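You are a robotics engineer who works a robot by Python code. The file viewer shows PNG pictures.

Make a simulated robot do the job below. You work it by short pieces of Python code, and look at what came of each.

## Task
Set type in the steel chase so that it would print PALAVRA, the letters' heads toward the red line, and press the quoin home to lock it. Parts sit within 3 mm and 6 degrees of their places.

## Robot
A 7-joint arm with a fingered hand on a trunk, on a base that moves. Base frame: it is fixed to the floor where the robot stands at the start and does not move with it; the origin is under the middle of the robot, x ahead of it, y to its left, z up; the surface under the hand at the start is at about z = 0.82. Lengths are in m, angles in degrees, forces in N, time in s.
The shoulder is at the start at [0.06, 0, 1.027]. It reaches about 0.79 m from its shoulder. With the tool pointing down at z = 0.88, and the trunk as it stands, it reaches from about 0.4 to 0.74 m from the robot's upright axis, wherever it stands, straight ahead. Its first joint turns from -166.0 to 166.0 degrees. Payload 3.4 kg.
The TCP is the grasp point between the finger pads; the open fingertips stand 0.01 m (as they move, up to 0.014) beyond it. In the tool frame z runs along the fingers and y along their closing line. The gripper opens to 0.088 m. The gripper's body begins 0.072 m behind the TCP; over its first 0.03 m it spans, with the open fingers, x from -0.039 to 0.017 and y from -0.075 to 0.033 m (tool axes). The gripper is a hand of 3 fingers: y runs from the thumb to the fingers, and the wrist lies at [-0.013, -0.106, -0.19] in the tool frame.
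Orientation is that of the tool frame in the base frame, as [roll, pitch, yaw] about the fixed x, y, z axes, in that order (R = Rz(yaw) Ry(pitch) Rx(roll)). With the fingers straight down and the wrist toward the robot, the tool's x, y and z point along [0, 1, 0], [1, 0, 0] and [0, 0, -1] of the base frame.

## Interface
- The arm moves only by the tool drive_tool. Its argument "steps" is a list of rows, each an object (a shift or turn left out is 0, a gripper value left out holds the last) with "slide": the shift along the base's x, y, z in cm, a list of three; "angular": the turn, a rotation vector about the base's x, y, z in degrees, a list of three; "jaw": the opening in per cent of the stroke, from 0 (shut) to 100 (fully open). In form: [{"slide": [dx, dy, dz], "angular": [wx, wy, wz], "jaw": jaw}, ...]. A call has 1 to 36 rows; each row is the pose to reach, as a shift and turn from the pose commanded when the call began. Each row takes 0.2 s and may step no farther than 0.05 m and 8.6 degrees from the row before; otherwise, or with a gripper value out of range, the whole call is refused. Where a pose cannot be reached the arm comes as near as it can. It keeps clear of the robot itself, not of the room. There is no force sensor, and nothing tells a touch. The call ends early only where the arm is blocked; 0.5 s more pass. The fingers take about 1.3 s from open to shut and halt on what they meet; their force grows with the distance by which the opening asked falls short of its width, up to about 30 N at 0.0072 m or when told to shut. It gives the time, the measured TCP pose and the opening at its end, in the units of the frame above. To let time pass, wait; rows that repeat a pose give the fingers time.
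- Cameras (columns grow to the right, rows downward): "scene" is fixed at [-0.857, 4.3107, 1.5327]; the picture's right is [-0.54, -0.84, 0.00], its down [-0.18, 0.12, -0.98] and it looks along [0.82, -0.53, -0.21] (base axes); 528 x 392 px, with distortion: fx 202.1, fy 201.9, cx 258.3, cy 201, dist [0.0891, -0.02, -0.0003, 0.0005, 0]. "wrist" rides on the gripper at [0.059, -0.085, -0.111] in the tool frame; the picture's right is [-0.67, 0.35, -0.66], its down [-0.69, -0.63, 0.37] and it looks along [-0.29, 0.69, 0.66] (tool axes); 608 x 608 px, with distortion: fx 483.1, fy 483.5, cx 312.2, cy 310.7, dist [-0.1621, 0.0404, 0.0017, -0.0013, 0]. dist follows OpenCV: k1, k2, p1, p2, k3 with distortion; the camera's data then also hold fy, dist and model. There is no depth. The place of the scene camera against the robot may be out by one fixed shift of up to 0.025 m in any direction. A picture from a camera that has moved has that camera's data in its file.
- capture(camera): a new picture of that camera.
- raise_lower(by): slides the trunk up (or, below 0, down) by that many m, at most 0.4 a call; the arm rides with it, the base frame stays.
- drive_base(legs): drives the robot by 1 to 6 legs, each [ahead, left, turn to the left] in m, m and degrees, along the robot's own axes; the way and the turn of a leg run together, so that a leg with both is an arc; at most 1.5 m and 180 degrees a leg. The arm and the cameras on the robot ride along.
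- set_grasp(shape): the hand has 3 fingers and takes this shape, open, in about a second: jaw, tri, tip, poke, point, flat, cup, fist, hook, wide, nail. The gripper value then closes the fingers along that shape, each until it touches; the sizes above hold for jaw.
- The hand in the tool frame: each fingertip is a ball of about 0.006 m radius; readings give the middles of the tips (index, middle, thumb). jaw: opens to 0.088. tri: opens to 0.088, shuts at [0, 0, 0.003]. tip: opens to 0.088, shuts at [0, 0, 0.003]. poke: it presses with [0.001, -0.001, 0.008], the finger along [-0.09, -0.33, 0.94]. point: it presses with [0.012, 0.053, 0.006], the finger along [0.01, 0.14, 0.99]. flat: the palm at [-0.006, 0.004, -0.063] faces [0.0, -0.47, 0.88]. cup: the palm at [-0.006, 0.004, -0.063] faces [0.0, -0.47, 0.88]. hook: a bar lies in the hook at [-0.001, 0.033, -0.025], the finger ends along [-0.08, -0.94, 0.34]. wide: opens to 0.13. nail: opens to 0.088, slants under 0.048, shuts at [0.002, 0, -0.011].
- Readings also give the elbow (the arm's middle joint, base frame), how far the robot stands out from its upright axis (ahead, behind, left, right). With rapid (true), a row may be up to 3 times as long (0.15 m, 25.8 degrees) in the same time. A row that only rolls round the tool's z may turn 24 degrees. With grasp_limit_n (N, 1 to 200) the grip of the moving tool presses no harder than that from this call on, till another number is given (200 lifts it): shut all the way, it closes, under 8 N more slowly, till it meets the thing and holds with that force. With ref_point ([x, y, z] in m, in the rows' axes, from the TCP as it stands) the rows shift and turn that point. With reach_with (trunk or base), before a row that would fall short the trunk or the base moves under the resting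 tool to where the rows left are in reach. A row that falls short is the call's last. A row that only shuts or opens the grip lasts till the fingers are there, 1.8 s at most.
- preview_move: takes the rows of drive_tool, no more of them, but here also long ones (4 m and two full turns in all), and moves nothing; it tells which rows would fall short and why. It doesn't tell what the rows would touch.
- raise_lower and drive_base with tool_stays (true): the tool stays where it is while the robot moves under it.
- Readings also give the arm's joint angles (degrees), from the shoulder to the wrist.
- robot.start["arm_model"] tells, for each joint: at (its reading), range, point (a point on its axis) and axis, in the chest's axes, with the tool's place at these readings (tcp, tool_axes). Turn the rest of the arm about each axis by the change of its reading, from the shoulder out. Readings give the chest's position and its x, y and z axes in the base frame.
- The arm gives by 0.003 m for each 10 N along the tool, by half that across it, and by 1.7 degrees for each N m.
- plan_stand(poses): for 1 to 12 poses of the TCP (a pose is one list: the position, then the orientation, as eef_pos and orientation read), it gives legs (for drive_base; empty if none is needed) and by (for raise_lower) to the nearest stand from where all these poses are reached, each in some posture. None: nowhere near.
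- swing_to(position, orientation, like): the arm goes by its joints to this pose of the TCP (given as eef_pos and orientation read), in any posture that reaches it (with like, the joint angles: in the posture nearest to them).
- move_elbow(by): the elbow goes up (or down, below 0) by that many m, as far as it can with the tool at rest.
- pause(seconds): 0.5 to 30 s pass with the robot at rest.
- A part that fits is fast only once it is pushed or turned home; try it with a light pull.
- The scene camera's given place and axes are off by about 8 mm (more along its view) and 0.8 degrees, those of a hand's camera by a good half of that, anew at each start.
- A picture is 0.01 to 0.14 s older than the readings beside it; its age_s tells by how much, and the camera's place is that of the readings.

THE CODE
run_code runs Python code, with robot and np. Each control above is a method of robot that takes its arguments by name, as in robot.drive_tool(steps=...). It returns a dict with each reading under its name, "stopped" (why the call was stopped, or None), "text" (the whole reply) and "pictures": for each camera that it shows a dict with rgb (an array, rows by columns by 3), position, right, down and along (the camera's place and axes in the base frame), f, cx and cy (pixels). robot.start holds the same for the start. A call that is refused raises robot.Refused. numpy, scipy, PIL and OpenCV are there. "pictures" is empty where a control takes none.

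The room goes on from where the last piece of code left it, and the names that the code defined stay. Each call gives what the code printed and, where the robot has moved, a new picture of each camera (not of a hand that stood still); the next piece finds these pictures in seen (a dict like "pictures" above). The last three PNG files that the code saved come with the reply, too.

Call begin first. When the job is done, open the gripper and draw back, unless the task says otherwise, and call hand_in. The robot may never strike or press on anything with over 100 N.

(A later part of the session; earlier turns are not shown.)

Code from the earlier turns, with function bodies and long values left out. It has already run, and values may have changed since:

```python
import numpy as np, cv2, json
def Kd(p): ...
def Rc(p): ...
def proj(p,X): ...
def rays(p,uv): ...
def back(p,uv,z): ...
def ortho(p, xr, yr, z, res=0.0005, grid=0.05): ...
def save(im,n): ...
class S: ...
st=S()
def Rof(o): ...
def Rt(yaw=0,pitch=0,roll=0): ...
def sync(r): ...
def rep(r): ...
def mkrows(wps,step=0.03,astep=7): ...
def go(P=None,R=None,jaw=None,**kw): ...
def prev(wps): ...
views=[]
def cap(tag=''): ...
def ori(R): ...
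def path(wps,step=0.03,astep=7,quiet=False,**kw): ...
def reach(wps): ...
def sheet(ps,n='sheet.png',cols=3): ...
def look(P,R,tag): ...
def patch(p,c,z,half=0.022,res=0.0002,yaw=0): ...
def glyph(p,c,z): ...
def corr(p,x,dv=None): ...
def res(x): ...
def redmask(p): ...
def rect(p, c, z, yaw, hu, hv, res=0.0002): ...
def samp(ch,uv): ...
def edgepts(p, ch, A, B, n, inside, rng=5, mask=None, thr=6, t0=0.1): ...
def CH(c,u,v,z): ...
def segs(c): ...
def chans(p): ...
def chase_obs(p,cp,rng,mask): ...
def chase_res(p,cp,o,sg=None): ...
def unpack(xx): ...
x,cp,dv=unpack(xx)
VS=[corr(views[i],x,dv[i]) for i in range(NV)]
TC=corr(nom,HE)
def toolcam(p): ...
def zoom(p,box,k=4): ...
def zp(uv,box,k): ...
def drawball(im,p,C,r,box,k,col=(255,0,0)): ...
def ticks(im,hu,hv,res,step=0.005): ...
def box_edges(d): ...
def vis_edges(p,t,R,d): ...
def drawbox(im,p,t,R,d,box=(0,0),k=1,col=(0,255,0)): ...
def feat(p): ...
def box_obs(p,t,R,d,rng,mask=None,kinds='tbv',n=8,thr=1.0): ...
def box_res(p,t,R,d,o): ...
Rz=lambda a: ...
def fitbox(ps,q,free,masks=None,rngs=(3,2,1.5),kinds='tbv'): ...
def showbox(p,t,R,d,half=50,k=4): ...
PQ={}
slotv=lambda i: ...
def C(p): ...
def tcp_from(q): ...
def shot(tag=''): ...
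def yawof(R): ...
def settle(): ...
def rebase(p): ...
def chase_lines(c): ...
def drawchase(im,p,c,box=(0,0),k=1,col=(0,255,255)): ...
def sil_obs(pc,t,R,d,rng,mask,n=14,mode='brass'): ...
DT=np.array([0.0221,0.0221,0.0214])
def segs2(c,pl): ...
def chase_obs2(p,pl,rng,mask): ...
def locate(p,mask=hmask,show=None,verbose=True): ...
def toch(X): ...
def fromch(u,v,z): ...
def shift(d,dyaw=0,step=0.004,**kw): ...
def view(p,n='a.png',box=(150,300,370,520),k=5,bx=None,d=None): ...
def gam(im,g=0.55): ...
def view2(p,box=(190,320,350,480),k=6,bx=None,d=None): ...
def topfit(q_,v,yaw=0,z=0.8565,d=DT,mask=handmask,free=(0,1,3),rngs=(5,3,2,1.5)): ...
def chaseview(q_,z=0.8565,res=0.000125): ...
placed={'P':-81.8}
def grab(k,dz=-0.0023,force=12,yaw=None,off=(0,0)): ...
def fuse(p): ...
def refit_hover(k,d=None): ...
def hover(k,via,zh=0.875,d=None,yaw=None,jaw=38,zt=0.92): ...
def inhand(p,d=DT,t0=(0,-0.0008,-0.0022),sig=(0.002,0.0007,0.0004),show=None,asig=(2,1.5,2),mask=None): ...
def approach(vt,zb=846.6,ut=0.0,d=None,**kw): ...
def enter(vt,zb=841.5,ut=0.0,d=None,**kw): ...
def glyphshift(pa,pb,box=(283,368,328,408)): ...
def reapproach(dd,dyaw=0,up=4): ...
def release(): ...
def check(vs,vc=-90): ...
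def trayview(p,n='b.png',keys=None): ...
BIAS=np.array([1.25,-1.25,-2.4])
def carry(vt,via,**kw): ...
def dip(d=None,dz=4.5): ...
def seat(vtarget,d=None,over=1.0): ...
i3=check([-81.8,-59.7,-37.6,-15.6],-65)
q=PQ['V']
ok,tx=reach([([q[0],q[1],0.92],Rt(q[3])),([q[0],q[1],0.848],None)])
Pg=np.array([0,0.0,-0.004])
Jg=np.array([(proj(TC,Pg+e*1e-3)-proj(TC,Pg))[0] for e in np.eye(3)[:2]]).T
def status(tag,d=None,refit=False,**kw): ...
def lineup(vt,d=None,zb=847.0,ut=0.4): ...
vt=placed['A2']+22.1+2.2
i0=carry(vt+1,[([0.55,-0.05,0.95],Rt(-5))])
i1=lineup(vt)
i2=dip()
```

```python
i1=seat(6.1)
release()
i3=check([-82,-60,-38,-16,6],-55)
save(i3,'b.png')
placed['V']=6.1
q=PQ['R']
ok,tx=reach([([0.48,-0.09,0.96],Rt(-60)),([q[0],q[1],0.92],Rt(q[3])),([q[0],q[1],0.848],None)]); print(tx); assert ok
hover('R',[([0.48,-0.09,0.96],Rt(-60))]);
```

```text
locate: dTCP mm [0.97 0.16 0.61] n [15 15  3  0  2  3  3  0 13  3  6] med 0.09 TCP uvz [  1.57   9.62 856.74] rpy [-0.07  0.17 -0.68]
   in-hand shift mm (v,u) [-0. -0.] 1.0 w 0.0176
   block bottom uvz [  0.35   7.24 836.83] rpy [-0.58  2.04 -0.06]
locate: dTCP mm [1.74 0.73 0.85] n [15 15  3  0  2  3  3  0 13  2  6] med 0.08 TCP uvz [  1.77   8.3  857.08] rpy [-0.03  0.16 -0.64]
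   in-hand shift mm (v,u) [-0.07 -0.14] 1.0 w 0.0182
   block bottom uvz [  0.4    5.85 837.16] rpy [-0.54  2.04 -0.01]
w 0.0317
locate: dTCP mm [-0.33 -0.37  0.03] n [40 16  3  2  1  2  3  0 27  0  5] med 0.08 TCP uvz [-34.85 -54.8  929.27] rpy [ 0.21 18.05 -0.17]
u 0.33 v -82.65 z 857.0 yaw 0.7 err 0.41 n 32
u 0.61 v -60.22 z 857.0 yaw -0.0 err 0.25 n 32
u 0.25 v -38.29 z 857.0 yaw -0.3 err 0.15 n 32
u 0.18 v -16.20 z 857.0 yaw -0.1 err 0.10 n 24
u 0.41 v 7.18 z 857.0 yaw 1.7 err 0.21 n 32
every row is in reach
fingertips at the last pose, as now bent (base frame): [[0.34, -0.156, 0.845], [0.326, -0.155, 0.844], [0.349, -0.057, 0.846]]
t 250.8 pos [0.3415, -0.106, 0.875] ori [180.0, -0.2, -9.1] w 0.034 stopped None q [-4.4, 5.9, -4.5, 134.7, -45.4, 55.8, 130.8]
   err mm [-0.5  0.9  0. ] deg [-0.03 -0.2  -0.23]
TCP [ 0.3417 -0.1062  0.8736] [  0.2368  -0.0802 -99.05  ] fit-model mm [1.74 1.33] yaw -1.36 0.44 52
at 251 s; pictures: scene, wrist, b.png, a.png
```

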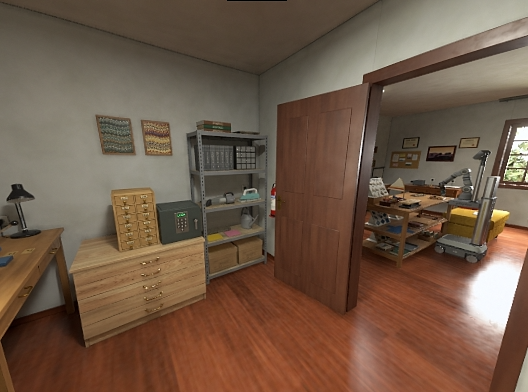

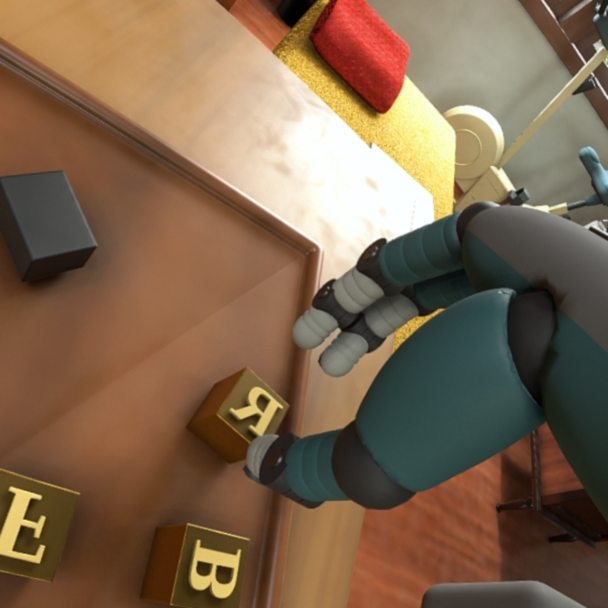

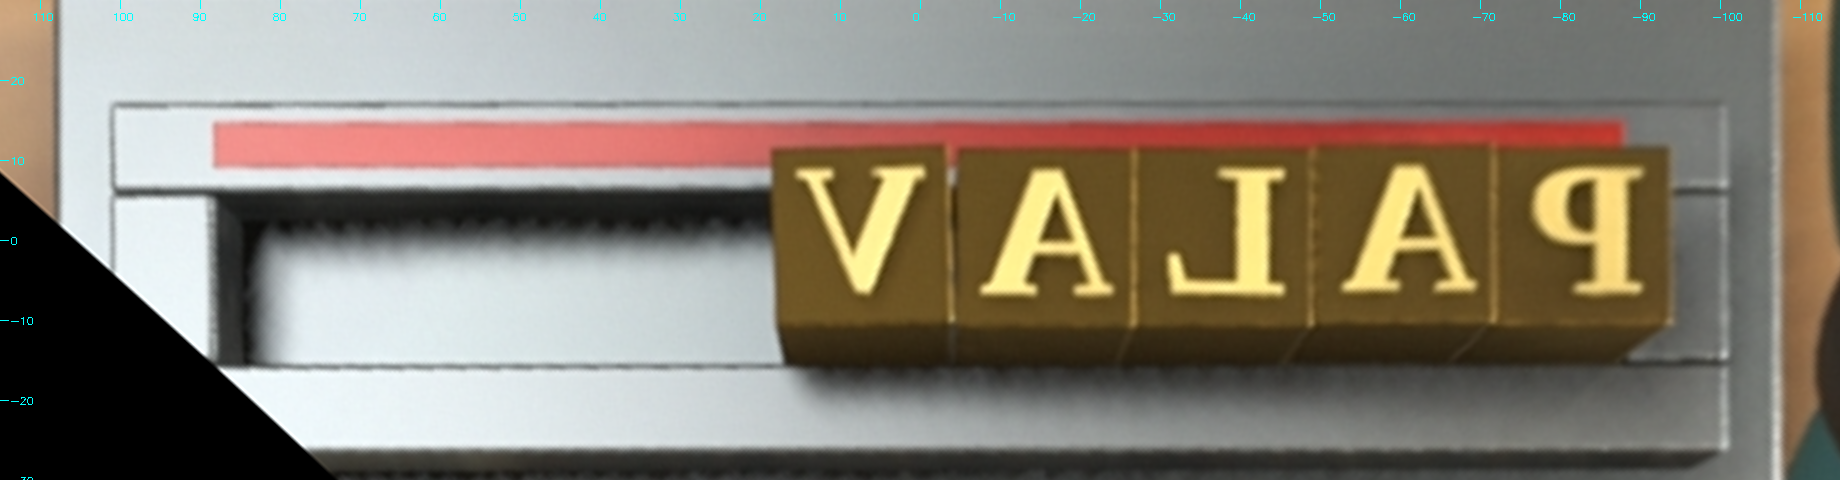

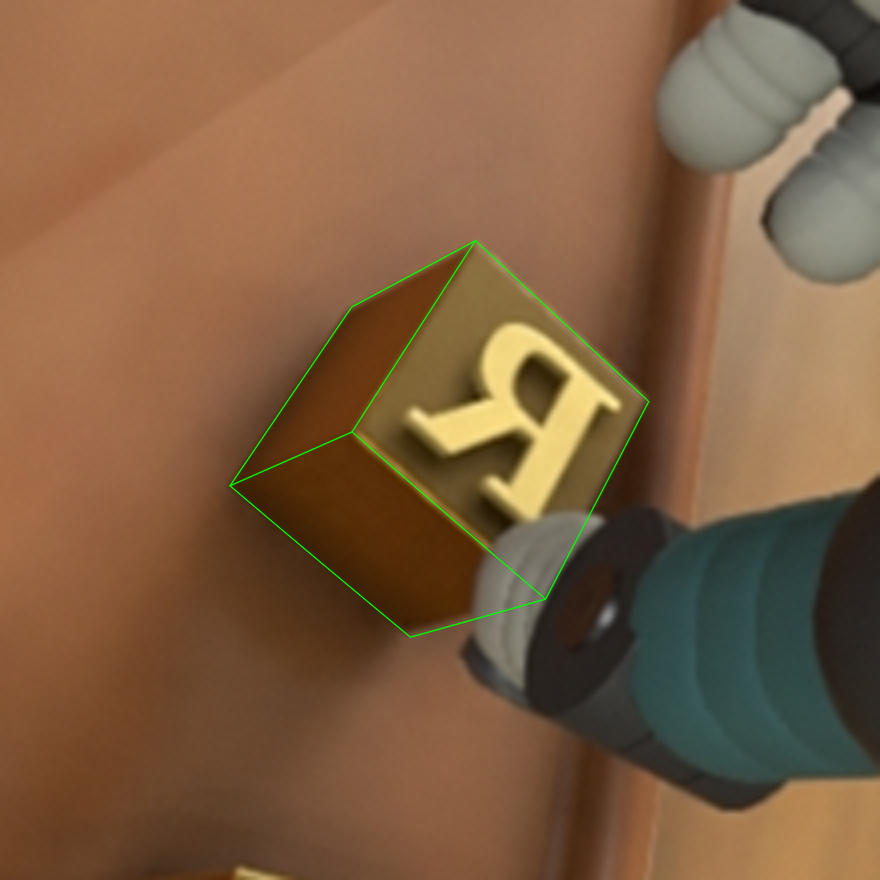

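```python
placed['V']=7.2
t,R,qq=st.hov; qq=qq.copy(); qq[:2]=0.5*(qq[:2]+PQ['R'][:2]); st.hov=(t+[0,0,0.0009],R,qq)
pa,pb,pc=grab('R')
assert 0.014<st.r['grip_width']<0.023
vt=placed['V']+22.1+2.4
i0=carry(vt+1,[([0.48,-0.07,0.95],Rt(-60))])
i1=lineup(vt); i2=dip(); sheet([i0,i1,i2],'b.png',2)
```

```text
t 252.4 pos [0.3424, -0.1073, 0.8484] ori [179.8, -0.3, -9.6] w 0.034 stopped None q [-4.5, 11.2, -4.9, 134.6, -47.5, 52.0, 135.4]
   err mm [-0.3  0.5 -0.2] deg [-0.25 -0.26 -0.22]
TCP [ 0.3431 -0.1075  0.8482]
t 253.8 pos [0.3425, -0.1073, 0.8483] ori [179.8, -0.3, -9.6] w 0.0189 stopped None q [-4.5, 11.3, -4.9, 134.6, -47.5, 52.0, 135.4]
   err mm [-0.2  0.5 -0.3] deg [-0.25 -0.26 -0.22]
[[0.0075, 0.0151, 0.0027], [-0.0067, 0.0145, 0.0025], [0.001, -0.0149, 0.002]]
t 255.6 pos [0.3428, -0.1066, 0.8969] ori [179.8, -0.3, -9.5] w 0.0186 stopped None q [-4.3, 2.6, -4.6, 133.2, -43.4, 59.4, 127.2]
   err mm [ 0.1  1.2 -1.7] deg [-0.25 -0.26 -0.12]
[[0.0075, 0.0151, 0.0027], [-0.0076, 0.0142, 0.0041], [0.001, -0.0149, 0.002]]
t 264.2 pos [0.6577, -0.0486, 0.8841] ori [180.0, -0.4, 72.9] w 0.0182 stopped None q [10.8, 44.2, 11.0, 74.8, -31.6, 28.0, 35.4]
   err mm [-2.   1.   0.1] deg [ 0.38 -0.12 -0.22]
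locate: dTCP mm [0.8  0.26 0.81] n [10 11  3  0  3  4  3  3 10  3 10] med 0.11 TCP uvz [ -0.15  33.64 883.83] rpy [ 0.38 -0.07 -0.17]
inhand top mm [-0.61 -1.77 -2.21] rot(tool) deg [0.75 0.28 2.32] bottom [-0.49 -2.05 19.19] n 78 med 0.25
   block bottom uvz [ -0.93  32.03 862.24] rpy [ 0.65  0.71 -2.48]
locate: dTCP mm [ 0.51 -0.66  1.23] n [10  9  3  0  3  4  3  3 11  4 10] med 0.08 TCP uvz [  2.06  33.22 868.22] rpy [0.28 0.08 1.74]
   in-hand shift mm (v,u) [-0. -0.] 1.0 w 0.0182
   block bottom uvz [  1.25  31.51 846.63] rpy [ 0.55  0.85 -0.57]
locate: dTCP mm [ 1.5  -0.06  0.55] n [10  9  3  0  4  4  3  3 11  4 10] med 0.11 TCP uvz [  1.27  33.68 869.3 ] rpy [0.3  0.14 1.69]
   in-hand shift mm (v,u) [-0. -0.] 1.0 w 0.0182
   block bottom uvz [  0.44  31.97 847.72] rpy [ 0.56  0.91 -0.63]
locate: dTCP mm [ 2.32  0.79 -0.76] n [11  9  3  0  4  4  3  3 11  4 10] med 0.12 TCP uvz [  1.75  33.19 863.9 ] rpy [0.36 0.16 1.79]
   in-hand shift mm (v,u) [-0.04 -0.07] 1.0 w 0.0182
   block bottom uvz [  0.84  31.46 842.31] rpy [ 0.62  0.93 -0.52]
inside True
at 269 s; pictures: scene, wrist, a.png, b.png
```

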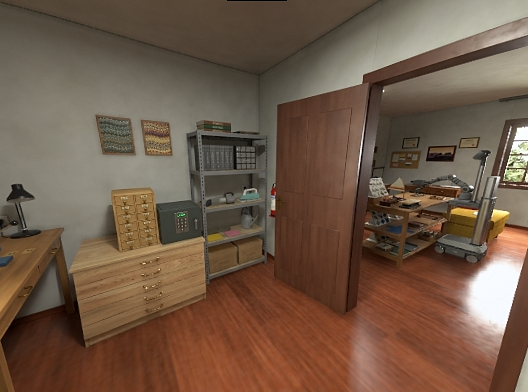

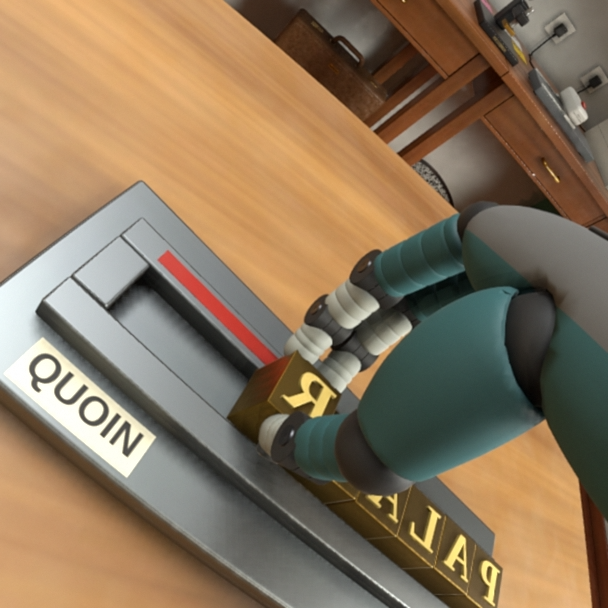

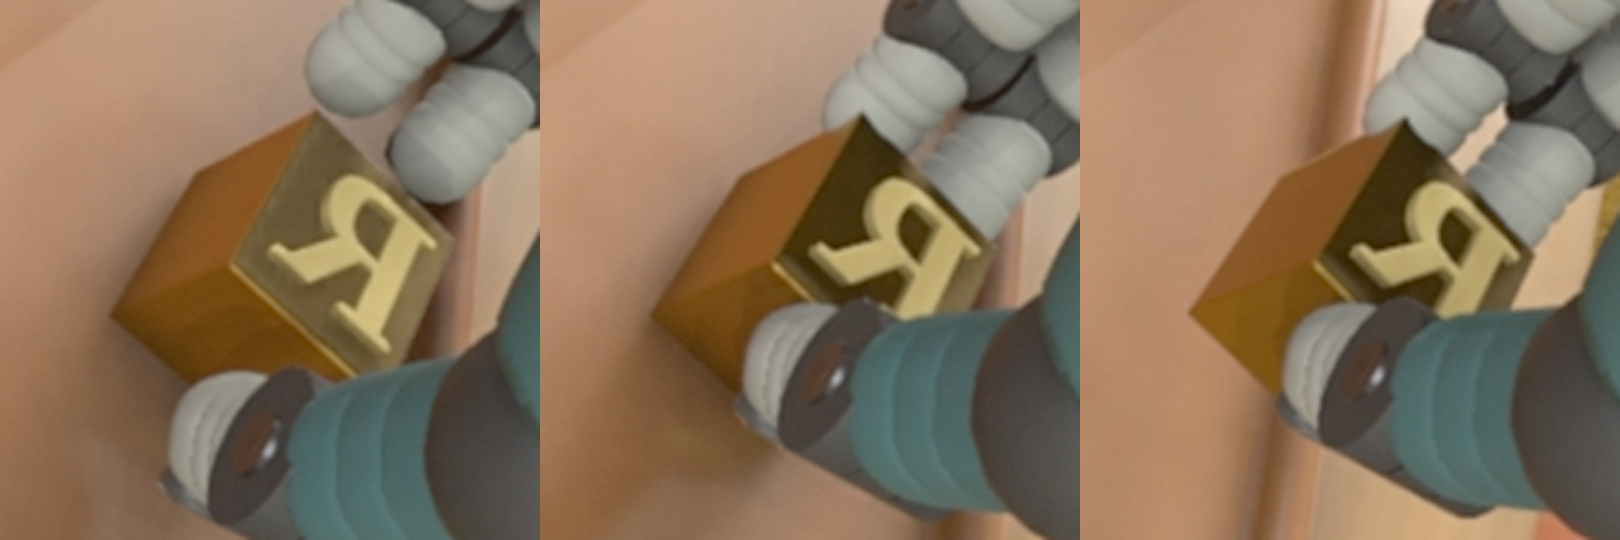

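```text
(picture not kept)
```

```python
i1=seat(28.1,over=1.3)
release()
i3=check([-82,-60,-38,-16,6,28],-45)
save(i3,'b.png')
placed['R']=28.2
q=PQ['A1']
go([0.50,-0.02,0.95],Rt(-20),quiet=True,step=0.02,astep=4)
for z in (0.92,0.89,0.875,0.848):
    print(z,reach([([0.43,q[1],z],Rt(q[3])),([q[0],q[1],z],Rt(q[3]))])[1])
print(robot.plan_stand(poses=[[q[0],q[1],z]+ori(Rt(q[3])) for z in (0.848,0.875,0.9)])['text'])
print(st.r['text'])
```

```text
locate: dTCP mm [-0.39  0.32  0.16] n [11  9  3  0  4  4  3  3 11  2 11] med 0.12 TCP uvz [  1.24  33.38 858.55] rpy [0.35 0.11 1.69]
   in-hand shift mm (v,u) [0.34 0.02] 1.0 w 0.018
   block bottom uvz [  0.43  32.04 836.96] rpy [ 0.62  0.88 -0.63]
locate: dTCP mm [2.09 0.47 1.02] n [11 10  3  0  3  4  3  3 10  3 10] med 0.10 TCP uvz [  1.53  29.01 857.3 ] rpy [ 0.35 -0.    1.75]
   in-hand shift mm (v,u) [ 0.54 -0.05] 1.0 w 0.0181
   block bottom uvz [  0.68  27.85 835.71] rpy [ 0.62  0.77 -0.56]
w 0.0302
locate: dTCP mm [ 0.46  0.49 -0.51] n [40 11  3  2  1  2  3  0 25  0  6] med 0.08 TCP uvz [-36.68 -45.91 929.62] rpy [-0.06 17.99 -0.28]
u 0.26 v -82.44 z 857.0 yaw 0.3 err 0.40 n 32
u 0.58 v -60.11 z 857.0 yaw -0.0 err 0.28 n 32
u 0.29 v -37.85 z 857.0 yaw -0.3 err 0.19 n 32
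u 0.21 v -15.70 z 857.0 yaw -0.3 err 0.20 n 24
u 0.33 v 5.64 z 857.0 yaw -0.3 err 0.28 n 32
u 0.33 v 28.34 z 857.0 yaw -0.2 err 0.10 n 24
0.92 would fall short: row 2 (row 2: joint 4 at its end (1 is at the shoulder); short by 0.007 m and 0.0 degrees; the last pose is in reach with the trunk moved by -0.05 m; with reach_with the robot looks for a place from which the rows are in reach)
fingertips at the last pose, as now bent (base frame): [[0.417, -0.011, 0.918], [0.411, -0.025, 0.916], [0.324, 0.025, 0.918]]
0.89 would fall short: row 2 (row 2: joint 4 at its end (1 is at the shoulder); short by 0.016 m and 0.0 degrees; the last pose is in reach with the trunk moved by -0.05 m; with reach_with the robot looks for a place from which the rows are in reach)
fingertips at the last pose, as now bent (base frame): [[0.417, -0.011, 0.888], [0.411, -0.025, 0.886], [0.324, 0.025, 0.888]]
0.875 would fall short: row 2 (row 2: joint 4 at its end (1 is at the shoulder); short by 0.02 m and 0.0 degrees; the last pose is in reach with the trunk moved by -0.1 m; with reach_with the robot looks for a place from which the rows are in reach)
fingertips at the last pose, as now bent (base frame): [[0.417, -0.011, 0.873], [0.411, -0.025, 0.871], [0.324, 0.025, 0.873]]
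0.848 would fall short: row 2 (row 2: joint 4 at its end (1 is at the shoulder); short by 0.022 m and 0.0 degrees; the last pose is in reach with the trunk moved by -0.1 m; with reach_with the robot looks for a place from which the rows are in reach)
fingertips at the last pose, as now bent (base frame): [[0.417, -0.011, 0.846], [0.411, -0.025, 0.844], [0.324, 0.025, 0.846]]
legs: []
by: -0.1
time: 280.4
eef_pos: [0.4989, -0.02, 0.9498]
orientation: [-180.0, -0.1, 69.9]
grip_width: 0.0874
shape: tri
fingertips: [[0.0073, 0.0495, 0.0023], [-0.0072, 0.0507, 0.0033], [0.0001, -0.0502, 0.0015]]
joint angles: [17.1, 5.5, 18.4, 118.2, -34.3, 25.1, 48.0]
elbow: [0.1188, -0.0068, 1.2827]
joints allow a turn about the tool's z of: [140.0, 0.0]
trunk travel left (down, up): [-0.5, 0.09]
robot x, y, heading: [-0.0032, -0.0027, 0.1]
stands out: [0.56, 0.245, 0.238, 0.237]
chest position: [-0.0018, 0.0006, 1.0268]
chest axes: [[1.0, 0.0, 0.0004], [0.0, 1.0, -0.0005], [-0.0004, 0.0005, 1.0]]
at 280 s; pictures: scene, wrist, b.png
```

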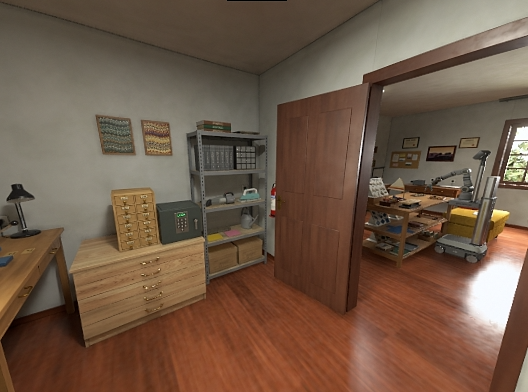

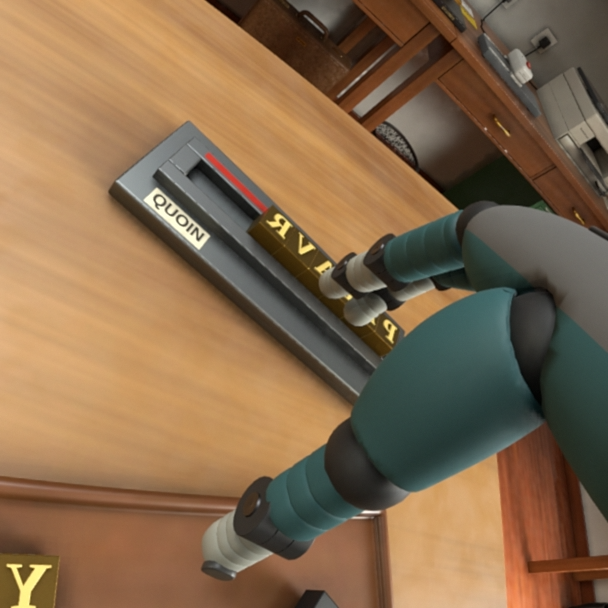

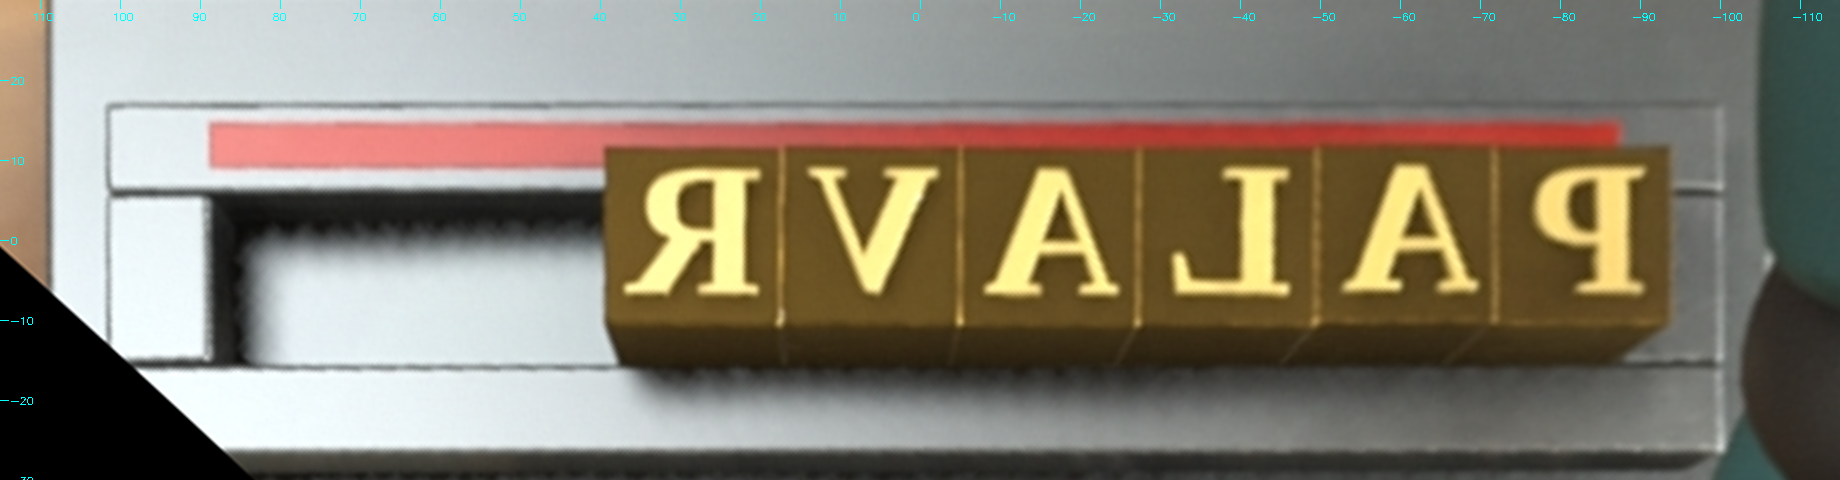

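```python
def tri(ps,uvs):
    A=np.zeros((3,3));b=np.zeros(3)
    for p,uv in zip(ps,uvs):
        d=rays(p,uv)[0]; M=np.eye(3)-np.outer(d,d); A+=M; b+=M@p['position']
    X=np.linalg.solve(A,b); return X,[np.round(proj(p,X)[0]-uv,1) for p,uv in zip(ps,uvs)]
hv=[C(v) for v in views if v['tag']=='hoverA3']
print(tri([VS[9],hv[0],hv[1],VS[2]],[(407,592),(358,153),(404,213),(16,540)]))
print(tri([hv[0],hv[1]],[(266,140),(314,197)]))
print('table edge',back(hv[1],[(100,168),(250,238)],0.825))
```

```text
(array([ 0.1768, -0.0458,  0.8301]), [array([-1.2,  0.9]), array([ 0.2, -2.1]), array([-0.4, -4.2]), array([ 2. , -6.1])])
(array([ 0.1815, -0.1044,  0.802 ]), [array([-0.4,  0.3]), array([ 0.4, -0.3])])
table edge [[ 0.2615 -0.2387  0.825 ]
 [ 0.261  -0.1643  0.825 ]]
at 280 s; pictures: none, as the robot has not moved
```

```python
r=robot.raise_lower(by=-0.12,tool_stays=True); print(r['text']); sync(r)
q=PQ['A1']
ok,tx=reach([([q[0],q[1],0.92],Rt(q[3])),([q[0],q[1],0.848],None)]); print(tx); assert ok
hover('A1',[]); print(st.r['text'])
```

```text
time: 282.7
eef_pos: [0.4996, -0.0194, 0.9496]
orientation: [-180.0, -0.1, 69.9]
grip_width: 0.0874
shape: tri
fingertips: [[0.0073, 0.0495, 0.0023], [-0.0072, 0.0507, 0.0033], [0.0001, -0.0502, 0.0015]]
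joint angles: [23.5, -2.1, 23.5, 103.9, -16.0, 43.9, 28.4]
elbow: [0.0821, 0.0051, 1.1712]
trunk travel left (down, up): [-0.38, 0.21]
robot x, y, heading: [-0.0032, -0.0027, 0.1]
stands out: [0.56, 0.245, 0.238, 0.237]
chest position: [-0.0006, -0.0001, 0.9093]
chest axes: [[1.0, 0.0, 0.0004], [0.0, 1.0, -0.0005], [-0.0004, 0.0005, 1.0]]
every row is in reach
fingertips at the last pose, as now bent (base frame): [[0.419, -0.012, 0.846], [0.412, -0.026, 0.845], [0.325, 0.024, 0.847]]
t 286.7 pos [0.3709, 0.0039, 0.8749] ori [-179.9, -0.1, 64.1] w 0.0339 stopped None q [19.6, -29.3, 23.6, 139.5, -10.8, 35.8, 37.4]
   err mm [ 1.4  0.6 -0.1] deg [ 0.13  0.05 -0.19]
TCP [0.3708 0.0033 0.8742] [  0.0464   0.1333 -25.8744] fit-model mm [-0.94  1.43] yaw -0.21 0.34 56
time: 286.7
eef_pos: [0.3709, 0.0039, 0.8749]
orientation: [-179.9, -0.1, 64.1]
grip_width: 0.0339
shape: tri
fingertips: [[0.0076, 0.0233, 0.0043], [-0.0065, 0.0232, 0.0031], [-0.0001, -0.0235, 0.0014]]
joint angles: [19.6, -29.3, 23.6, 139.5, -10.8, 35.8, 37.4]
elbow: [-0.0318, 0.0441, 1.1493]
joints allow a turn about the tool's z of: [170.0, -110.0]
trunk travel left (down, up): [-0.38, 0.21]
robot x, y, heading: [-0.0032, -0.0027, 0.1]
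stands out: [0.419, 0.245, 0.239, 0.237]
chest position: [-0.0002, 0.0002, 0.9063]
chest axes: [[1.0, 0.0, 0.0008], [0.0, 1.0, -0.0006], [-0.0008, 0.0006, 1.0]]
at 287 s; pictures: scene, wrist, a.png
```

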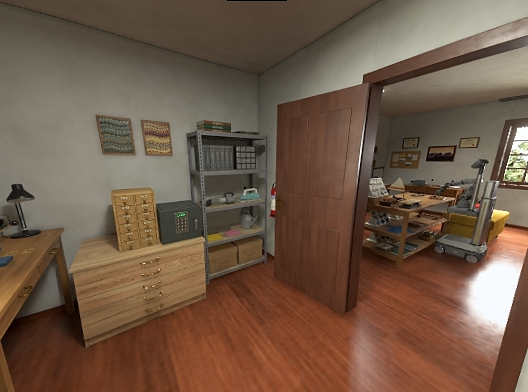

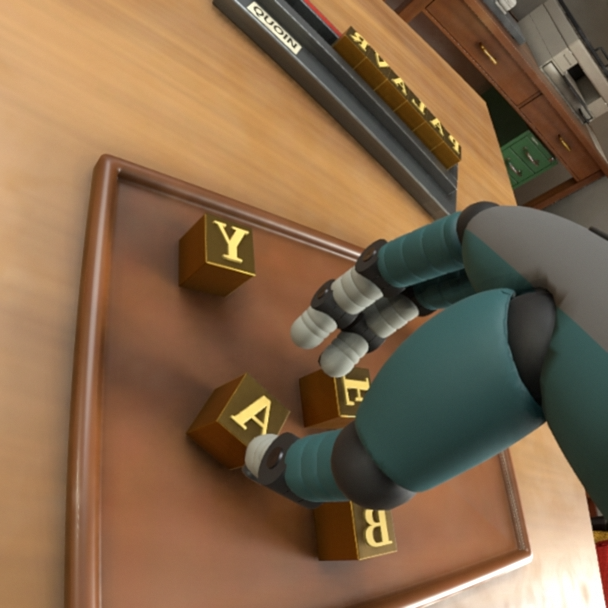

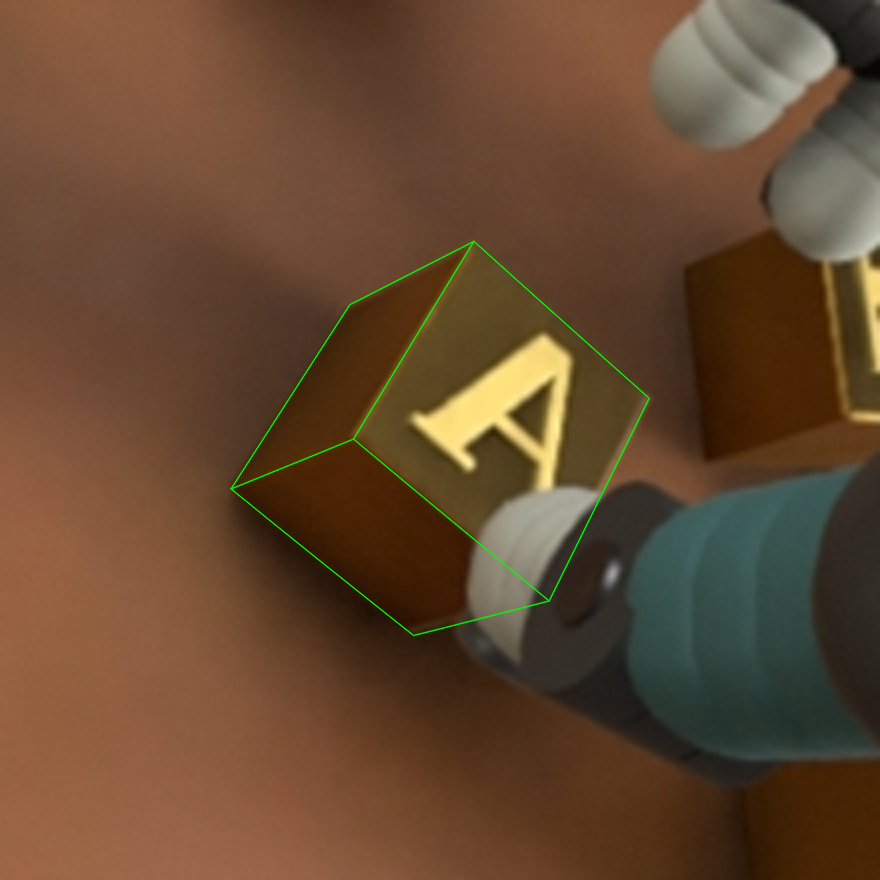

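```python
vt=placed['R']+22.1+2.4
ok,tx=reach([([0.5,0,0.95],Rt(-20)),(fromch(0.5,vt,930),Rt(cp[2])),(fromch(0.5,vt,855),None)]); print(tx); assert ok
pa,pb,pc=grab('A1')
assert 0.014<st.r['grip_width']<0.023
i0=carry(vt+1,[([0.52,-0.01,0.95],Rt(-20))])
i1=lineup(vt); i2=dip(); sheet([i0,i1,i2],'b.png',2)
```

```text
every row is in reach
fingertips at the last pose, as now bent (base frame): [[0.691, -0.03, 0.851], [0.686, -0.045, 0.852], [0.643, -0.024, 0.853]]
t 288.2 pos [0.3687, 0.0025, 0.8491] ori [-179.9, -0.1, 64.1] w 0.0339 stopped None q [21.3, -27.9, 26.3, 143.2, -12.4, 30.5, 40.5]
   err mm [ 0.5 -1.5  0. ] deg [ 0.13  0.05 -0.24]
TCP [0.3689 0.0018 0.8497]
t 289.5 pos [0.3686, 0.0025, 0.8488] ori [-179.9, -0.1, 64.1] w 0.0177 stopped None q [21.4, -27.8, 26.3, 143.2, -12.4, 30.5, 40.5]
   err mm [ 0.4 -1.5 -0.3] deg [ 0.13  0.05 -0.24]
[[0.0076, 0.0126, 0.0025], [-0.0072, 0.0139, 0.0032], [0.0003, -0.0154, 0.0019]]
t 291.2 pos [0.3694, 0.0028, 0.9001] ori [-179.9, -0.1, 64.1] w 0.0174 stopped None q [18.1, -31.0, 21.3, 136.2, -9.6, 40.6, 34.9]
   err mm [ 1.2 -1.2  1. ] deg [ 0.13  0.05 -0.24]
[[0.0076, 0.0126, 0.0025], [-0.0072, 0.0139, 0.0032], [0.0003, -0.0154, 0.0019]]
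t 299.1 pos [0.6665, -0.0312, 0.8839] ori [180.0, 0.0, 72.9] w 0.0171 stopped None q [12.2, 40.1, 19.1, 59.8, -29.5, 48.2, 29.1]
   err mm [ 0.7 -1.7 -0.1] deg [-0.   -0.   -0.22]
locate: dTCP mm [1.11 1.76 1.32] n [13  6  3  0  4  4  3  3 12  4  0] med 0.16 TCP uvz [  3.54  53.65 885.29] rpy [ 0.01 -0.04 -0.08]
inhand top mm [ 1.44 -2.38 -2.23] rot(tool) deg [ 1.26  1.42 -1.18] bottom [ 1.97 -2.85 19.16] n 81 med 0.29
   block bottom uvz [  1.96  54.38 863.73] rpy [1.44 1.2  1.11]
locate: dTCP mm [ 1.25 -0.26  0.59] n [ 6  5  3  0  4  4  3  3 10  3  0] med 0.12 TCP uvz [  1.43  51.6  867.65] rpy [-0.09  0.   -0.54]
   in-hand shift mm (v,u) [-0.62  0.11] 0.98 w 0.017
   block bottom uvz [ -0.05  51.7  846.09] rpy [1.34 1.24 0.65]
locate: dTCP mm [ 0.22  0.38 -0.14] n [ 5  5  3  0  4  4  3  3 10  3  0] med 0.09 TCP uvz [  1.38  52.93 868.51] rpy [-0.06  0.01 -0.53]
   in-hand shift mm (v,u) [0.11 0.01] 0.99 w 0.0174
   block bottom uvz [ -0.2   53.77 846.95] rpy [1.37 1.26 0.66]
locate: dTCP mm [ 1.69 -0.04  0.24] n [ 7  5  3  0  4  4  3  3 10  3  0] med 0.10 TCP uvz [  1.73  51.77 867.96] rpy [-0.12 -0.1  -0.55]
   in-hand shift mm (v,u) [0.11 0.01] 0.99 w 0.0174
   block bottom uvz [  0.19  52.59 846.39] rpy [1.31 1.15 0.64]
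locate: dTCP mm [ 2.15  0.13 -0.11] n [ 7  5  3  0  4  4  3  3 10  3  0] med 0.12 TCP uvz [  2.45  51.92 867.79] rpy [-0.13  0.03 -0.51]
   in-hand shift mm (v,u) [-0. -0.] 1.0 w 0.0174
   block bottom uvz [  0.86  52.62 846.23] rpy [1.3  1.28 0.68]
locate: dTCP mm [ 0.44  1.16 -0.68] n [ 7  5  3  0  4  4  3  3 10  4  0] med 0.12 TCP uvz [  1.86  51.86 865.33] rpy [-0.05  0.07 -0.52]
   in-hand shift mm (v,u) [-0. -0.] 1.0 w 0.0174
   block bottom uvz [  0.26  52.59 843.78] rpy [1.38 1.31 0.67]
inside False
at 306 s; pictures: scene, wrist, a.png, b.png
```

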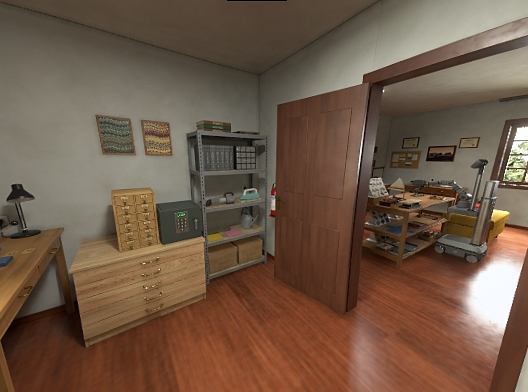

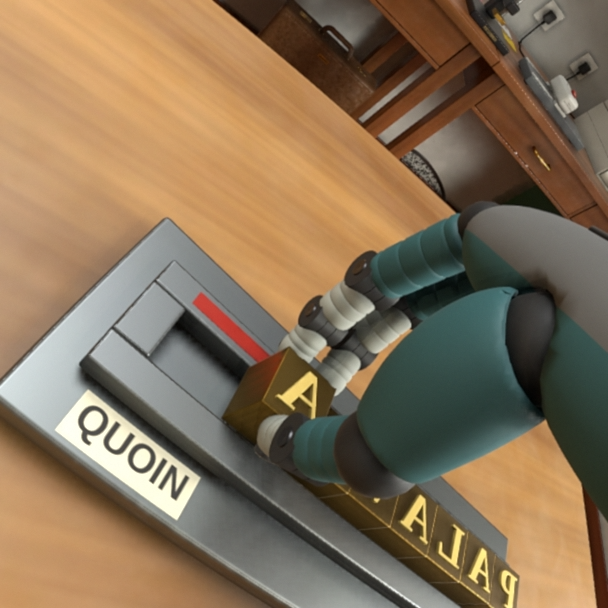

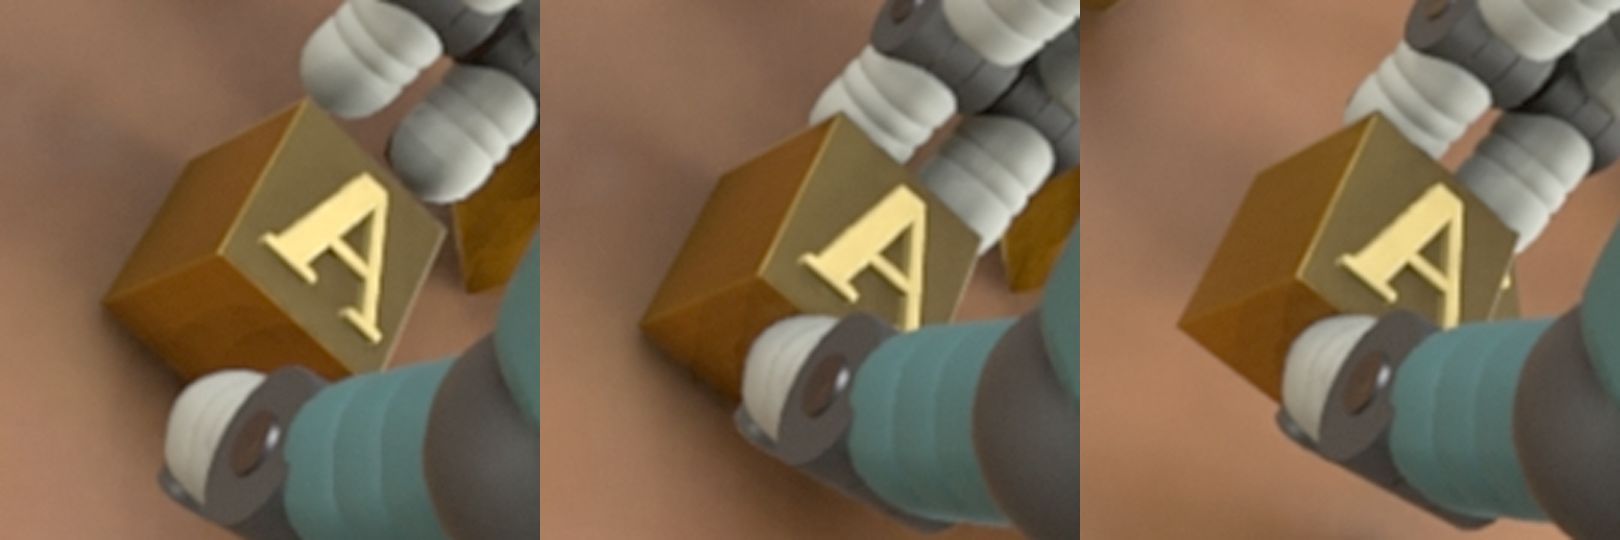

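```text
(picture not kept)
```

```python
shift([0,0,-2.5],step=0.0008,quiet=True); i1=status('d2'); save(i1,'a.png')
```

```text
locate: dTCP mm [ 1.62  0.07 -0.75] n [ 7  5  3  0  4  4  3  3 10  3  0] med 0.11 TCP uvz [  2.06  51.67 862.29] rpy [-0.16  0.11 -0.55]
   in-hand shift mm (v,u) [0.04 0.07] 1.0 w 0.0174
   block bottom uvz [  0.52  52.4  840.73] rpy [1.27 1.35 0.64]
at 307 s; pictures: scene, wrist, a.png
```

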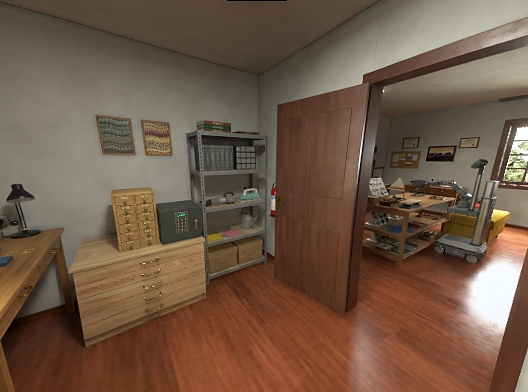

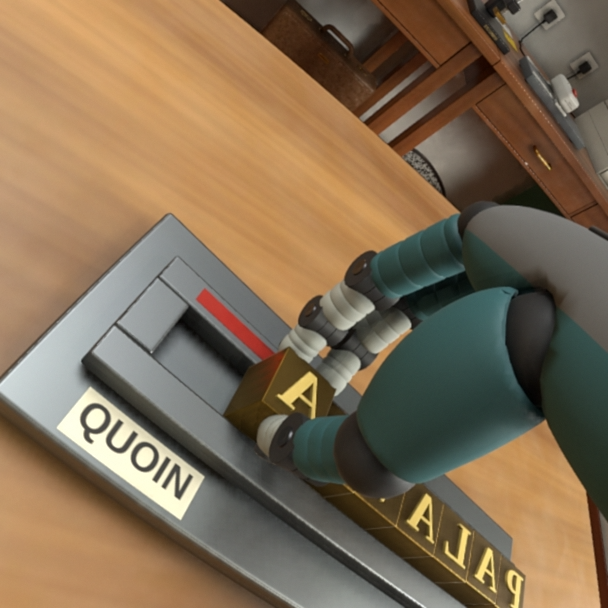

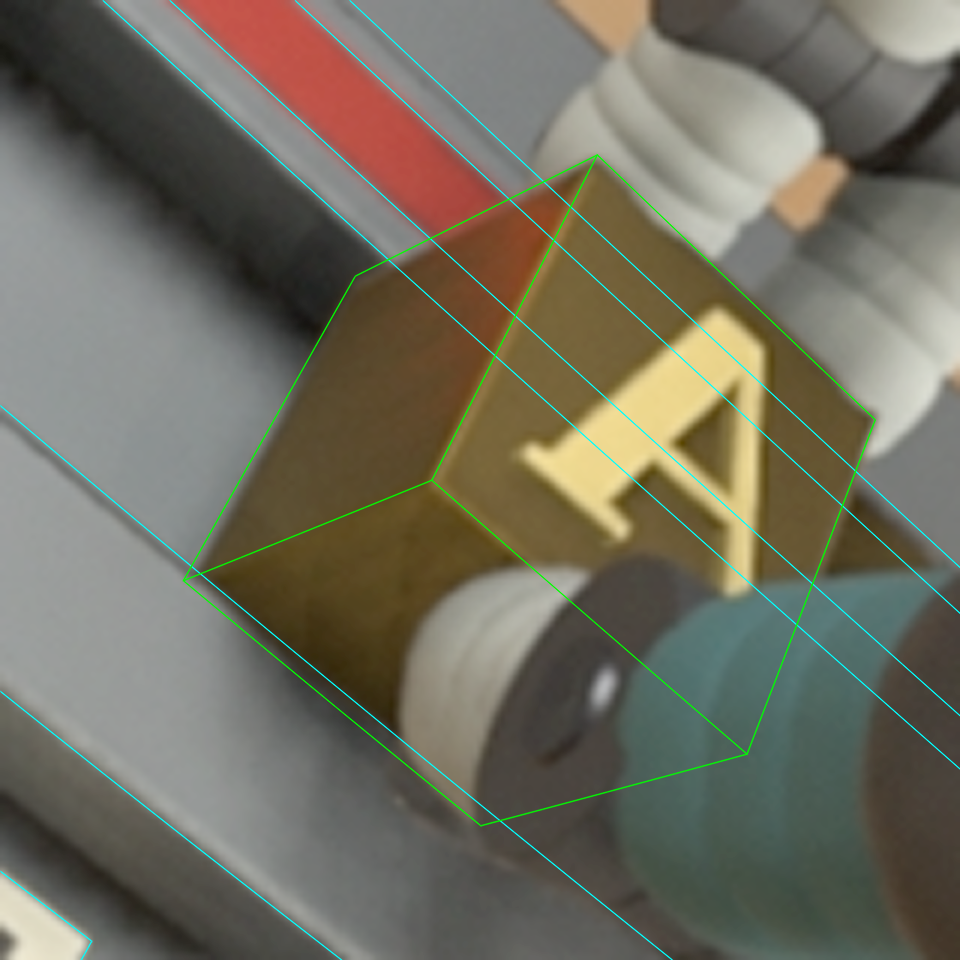

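```python
i1=seat(50.2,over=1.3)
release()
i3=check([-82,-60,-38,-16,6,28,50],-35)
save(np.vstack([i3,chaseview(st.chk,0.8447)]),'b.png')
# quoin close-ups from earlier pictures
ims=[]
for tag in ['hoverR','hoverA2','tray5','tray7']:
    p=C([v for v in views if v['tag']==tag][0]); q=PQ['Q']
    c=proj(p,q[:3]-[0,0,0.01])[0].round().astype(int); c=np.clip(c,75,608-75); box=(c[0]-75,c[1]-75,c[0]+75,c[1]+75)
    ims.append(gam(zoom(p,box,6),0.5))
sheet(ims,'a.png',2)
```

```text
locate: dTCP mm [ 1.05  0.79 -0.45] n [6 5 3 0 4 4 3 3 8 3 0] med 0.15 TCP uvz [  1.92  52.15 858.02] rpy [-0.09  0.03 -0.52]
   in-hand shift mm (v,u) [ 0.08 -0.07] 0.99 w 0.0174
   block bottom uvz [  0.27  52.95 836.46] rpy [1.34 1.27 0.67]
locate: dTCP mm [1.74 1.2  0.23] n [ 7  6  3  0  4  4  3  3  9  3 12] med 0.20 TCP uvz [  1.64  49.18 857.76] rpy [-0.08  0.02 -0.6 ]
   in-hand shift mm (v,u) [0.19 0.15] 1.0 w 0.0168
   block bottom uvz [  0.21  50.09 836.2 ] rpy [1.35 1.26 0.59]
w 0.0297
locate: dTCP mm [ 0.45  0.66 -0.08] n [40  6  3  3  2  3  3  0 27  0  7] med 0.09 TCP uvz [-33.79 -34.99 931.25] rpy [ 0.34 18.04  0.01]
u 0.28 v -82.35 z 857.0 yaw -0.0 err 0.22 n 20
u 0.58 v -60.21 z 857.0 yaw 0.1 err 0.18 n 32
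u 0.30 v -38.03 z 857.0 yaw 0.1 err 0.11 n 32
u 0.14 v -15.84 z 857.0 yaw 0.0 err 0.10 n 32
u 0.25 v 6.30 z 857.0 yaw -0.1 err 0.12 n 24
u 0.20 v 27.62 z 857.0 yaw 0.1 err 0.20 n 32
u 0.34 v 50.18 z 857.0 yaw 0.3 err 0.11 n 24
at 316 s; pictures: scene, wrist, b.png, a.png
```

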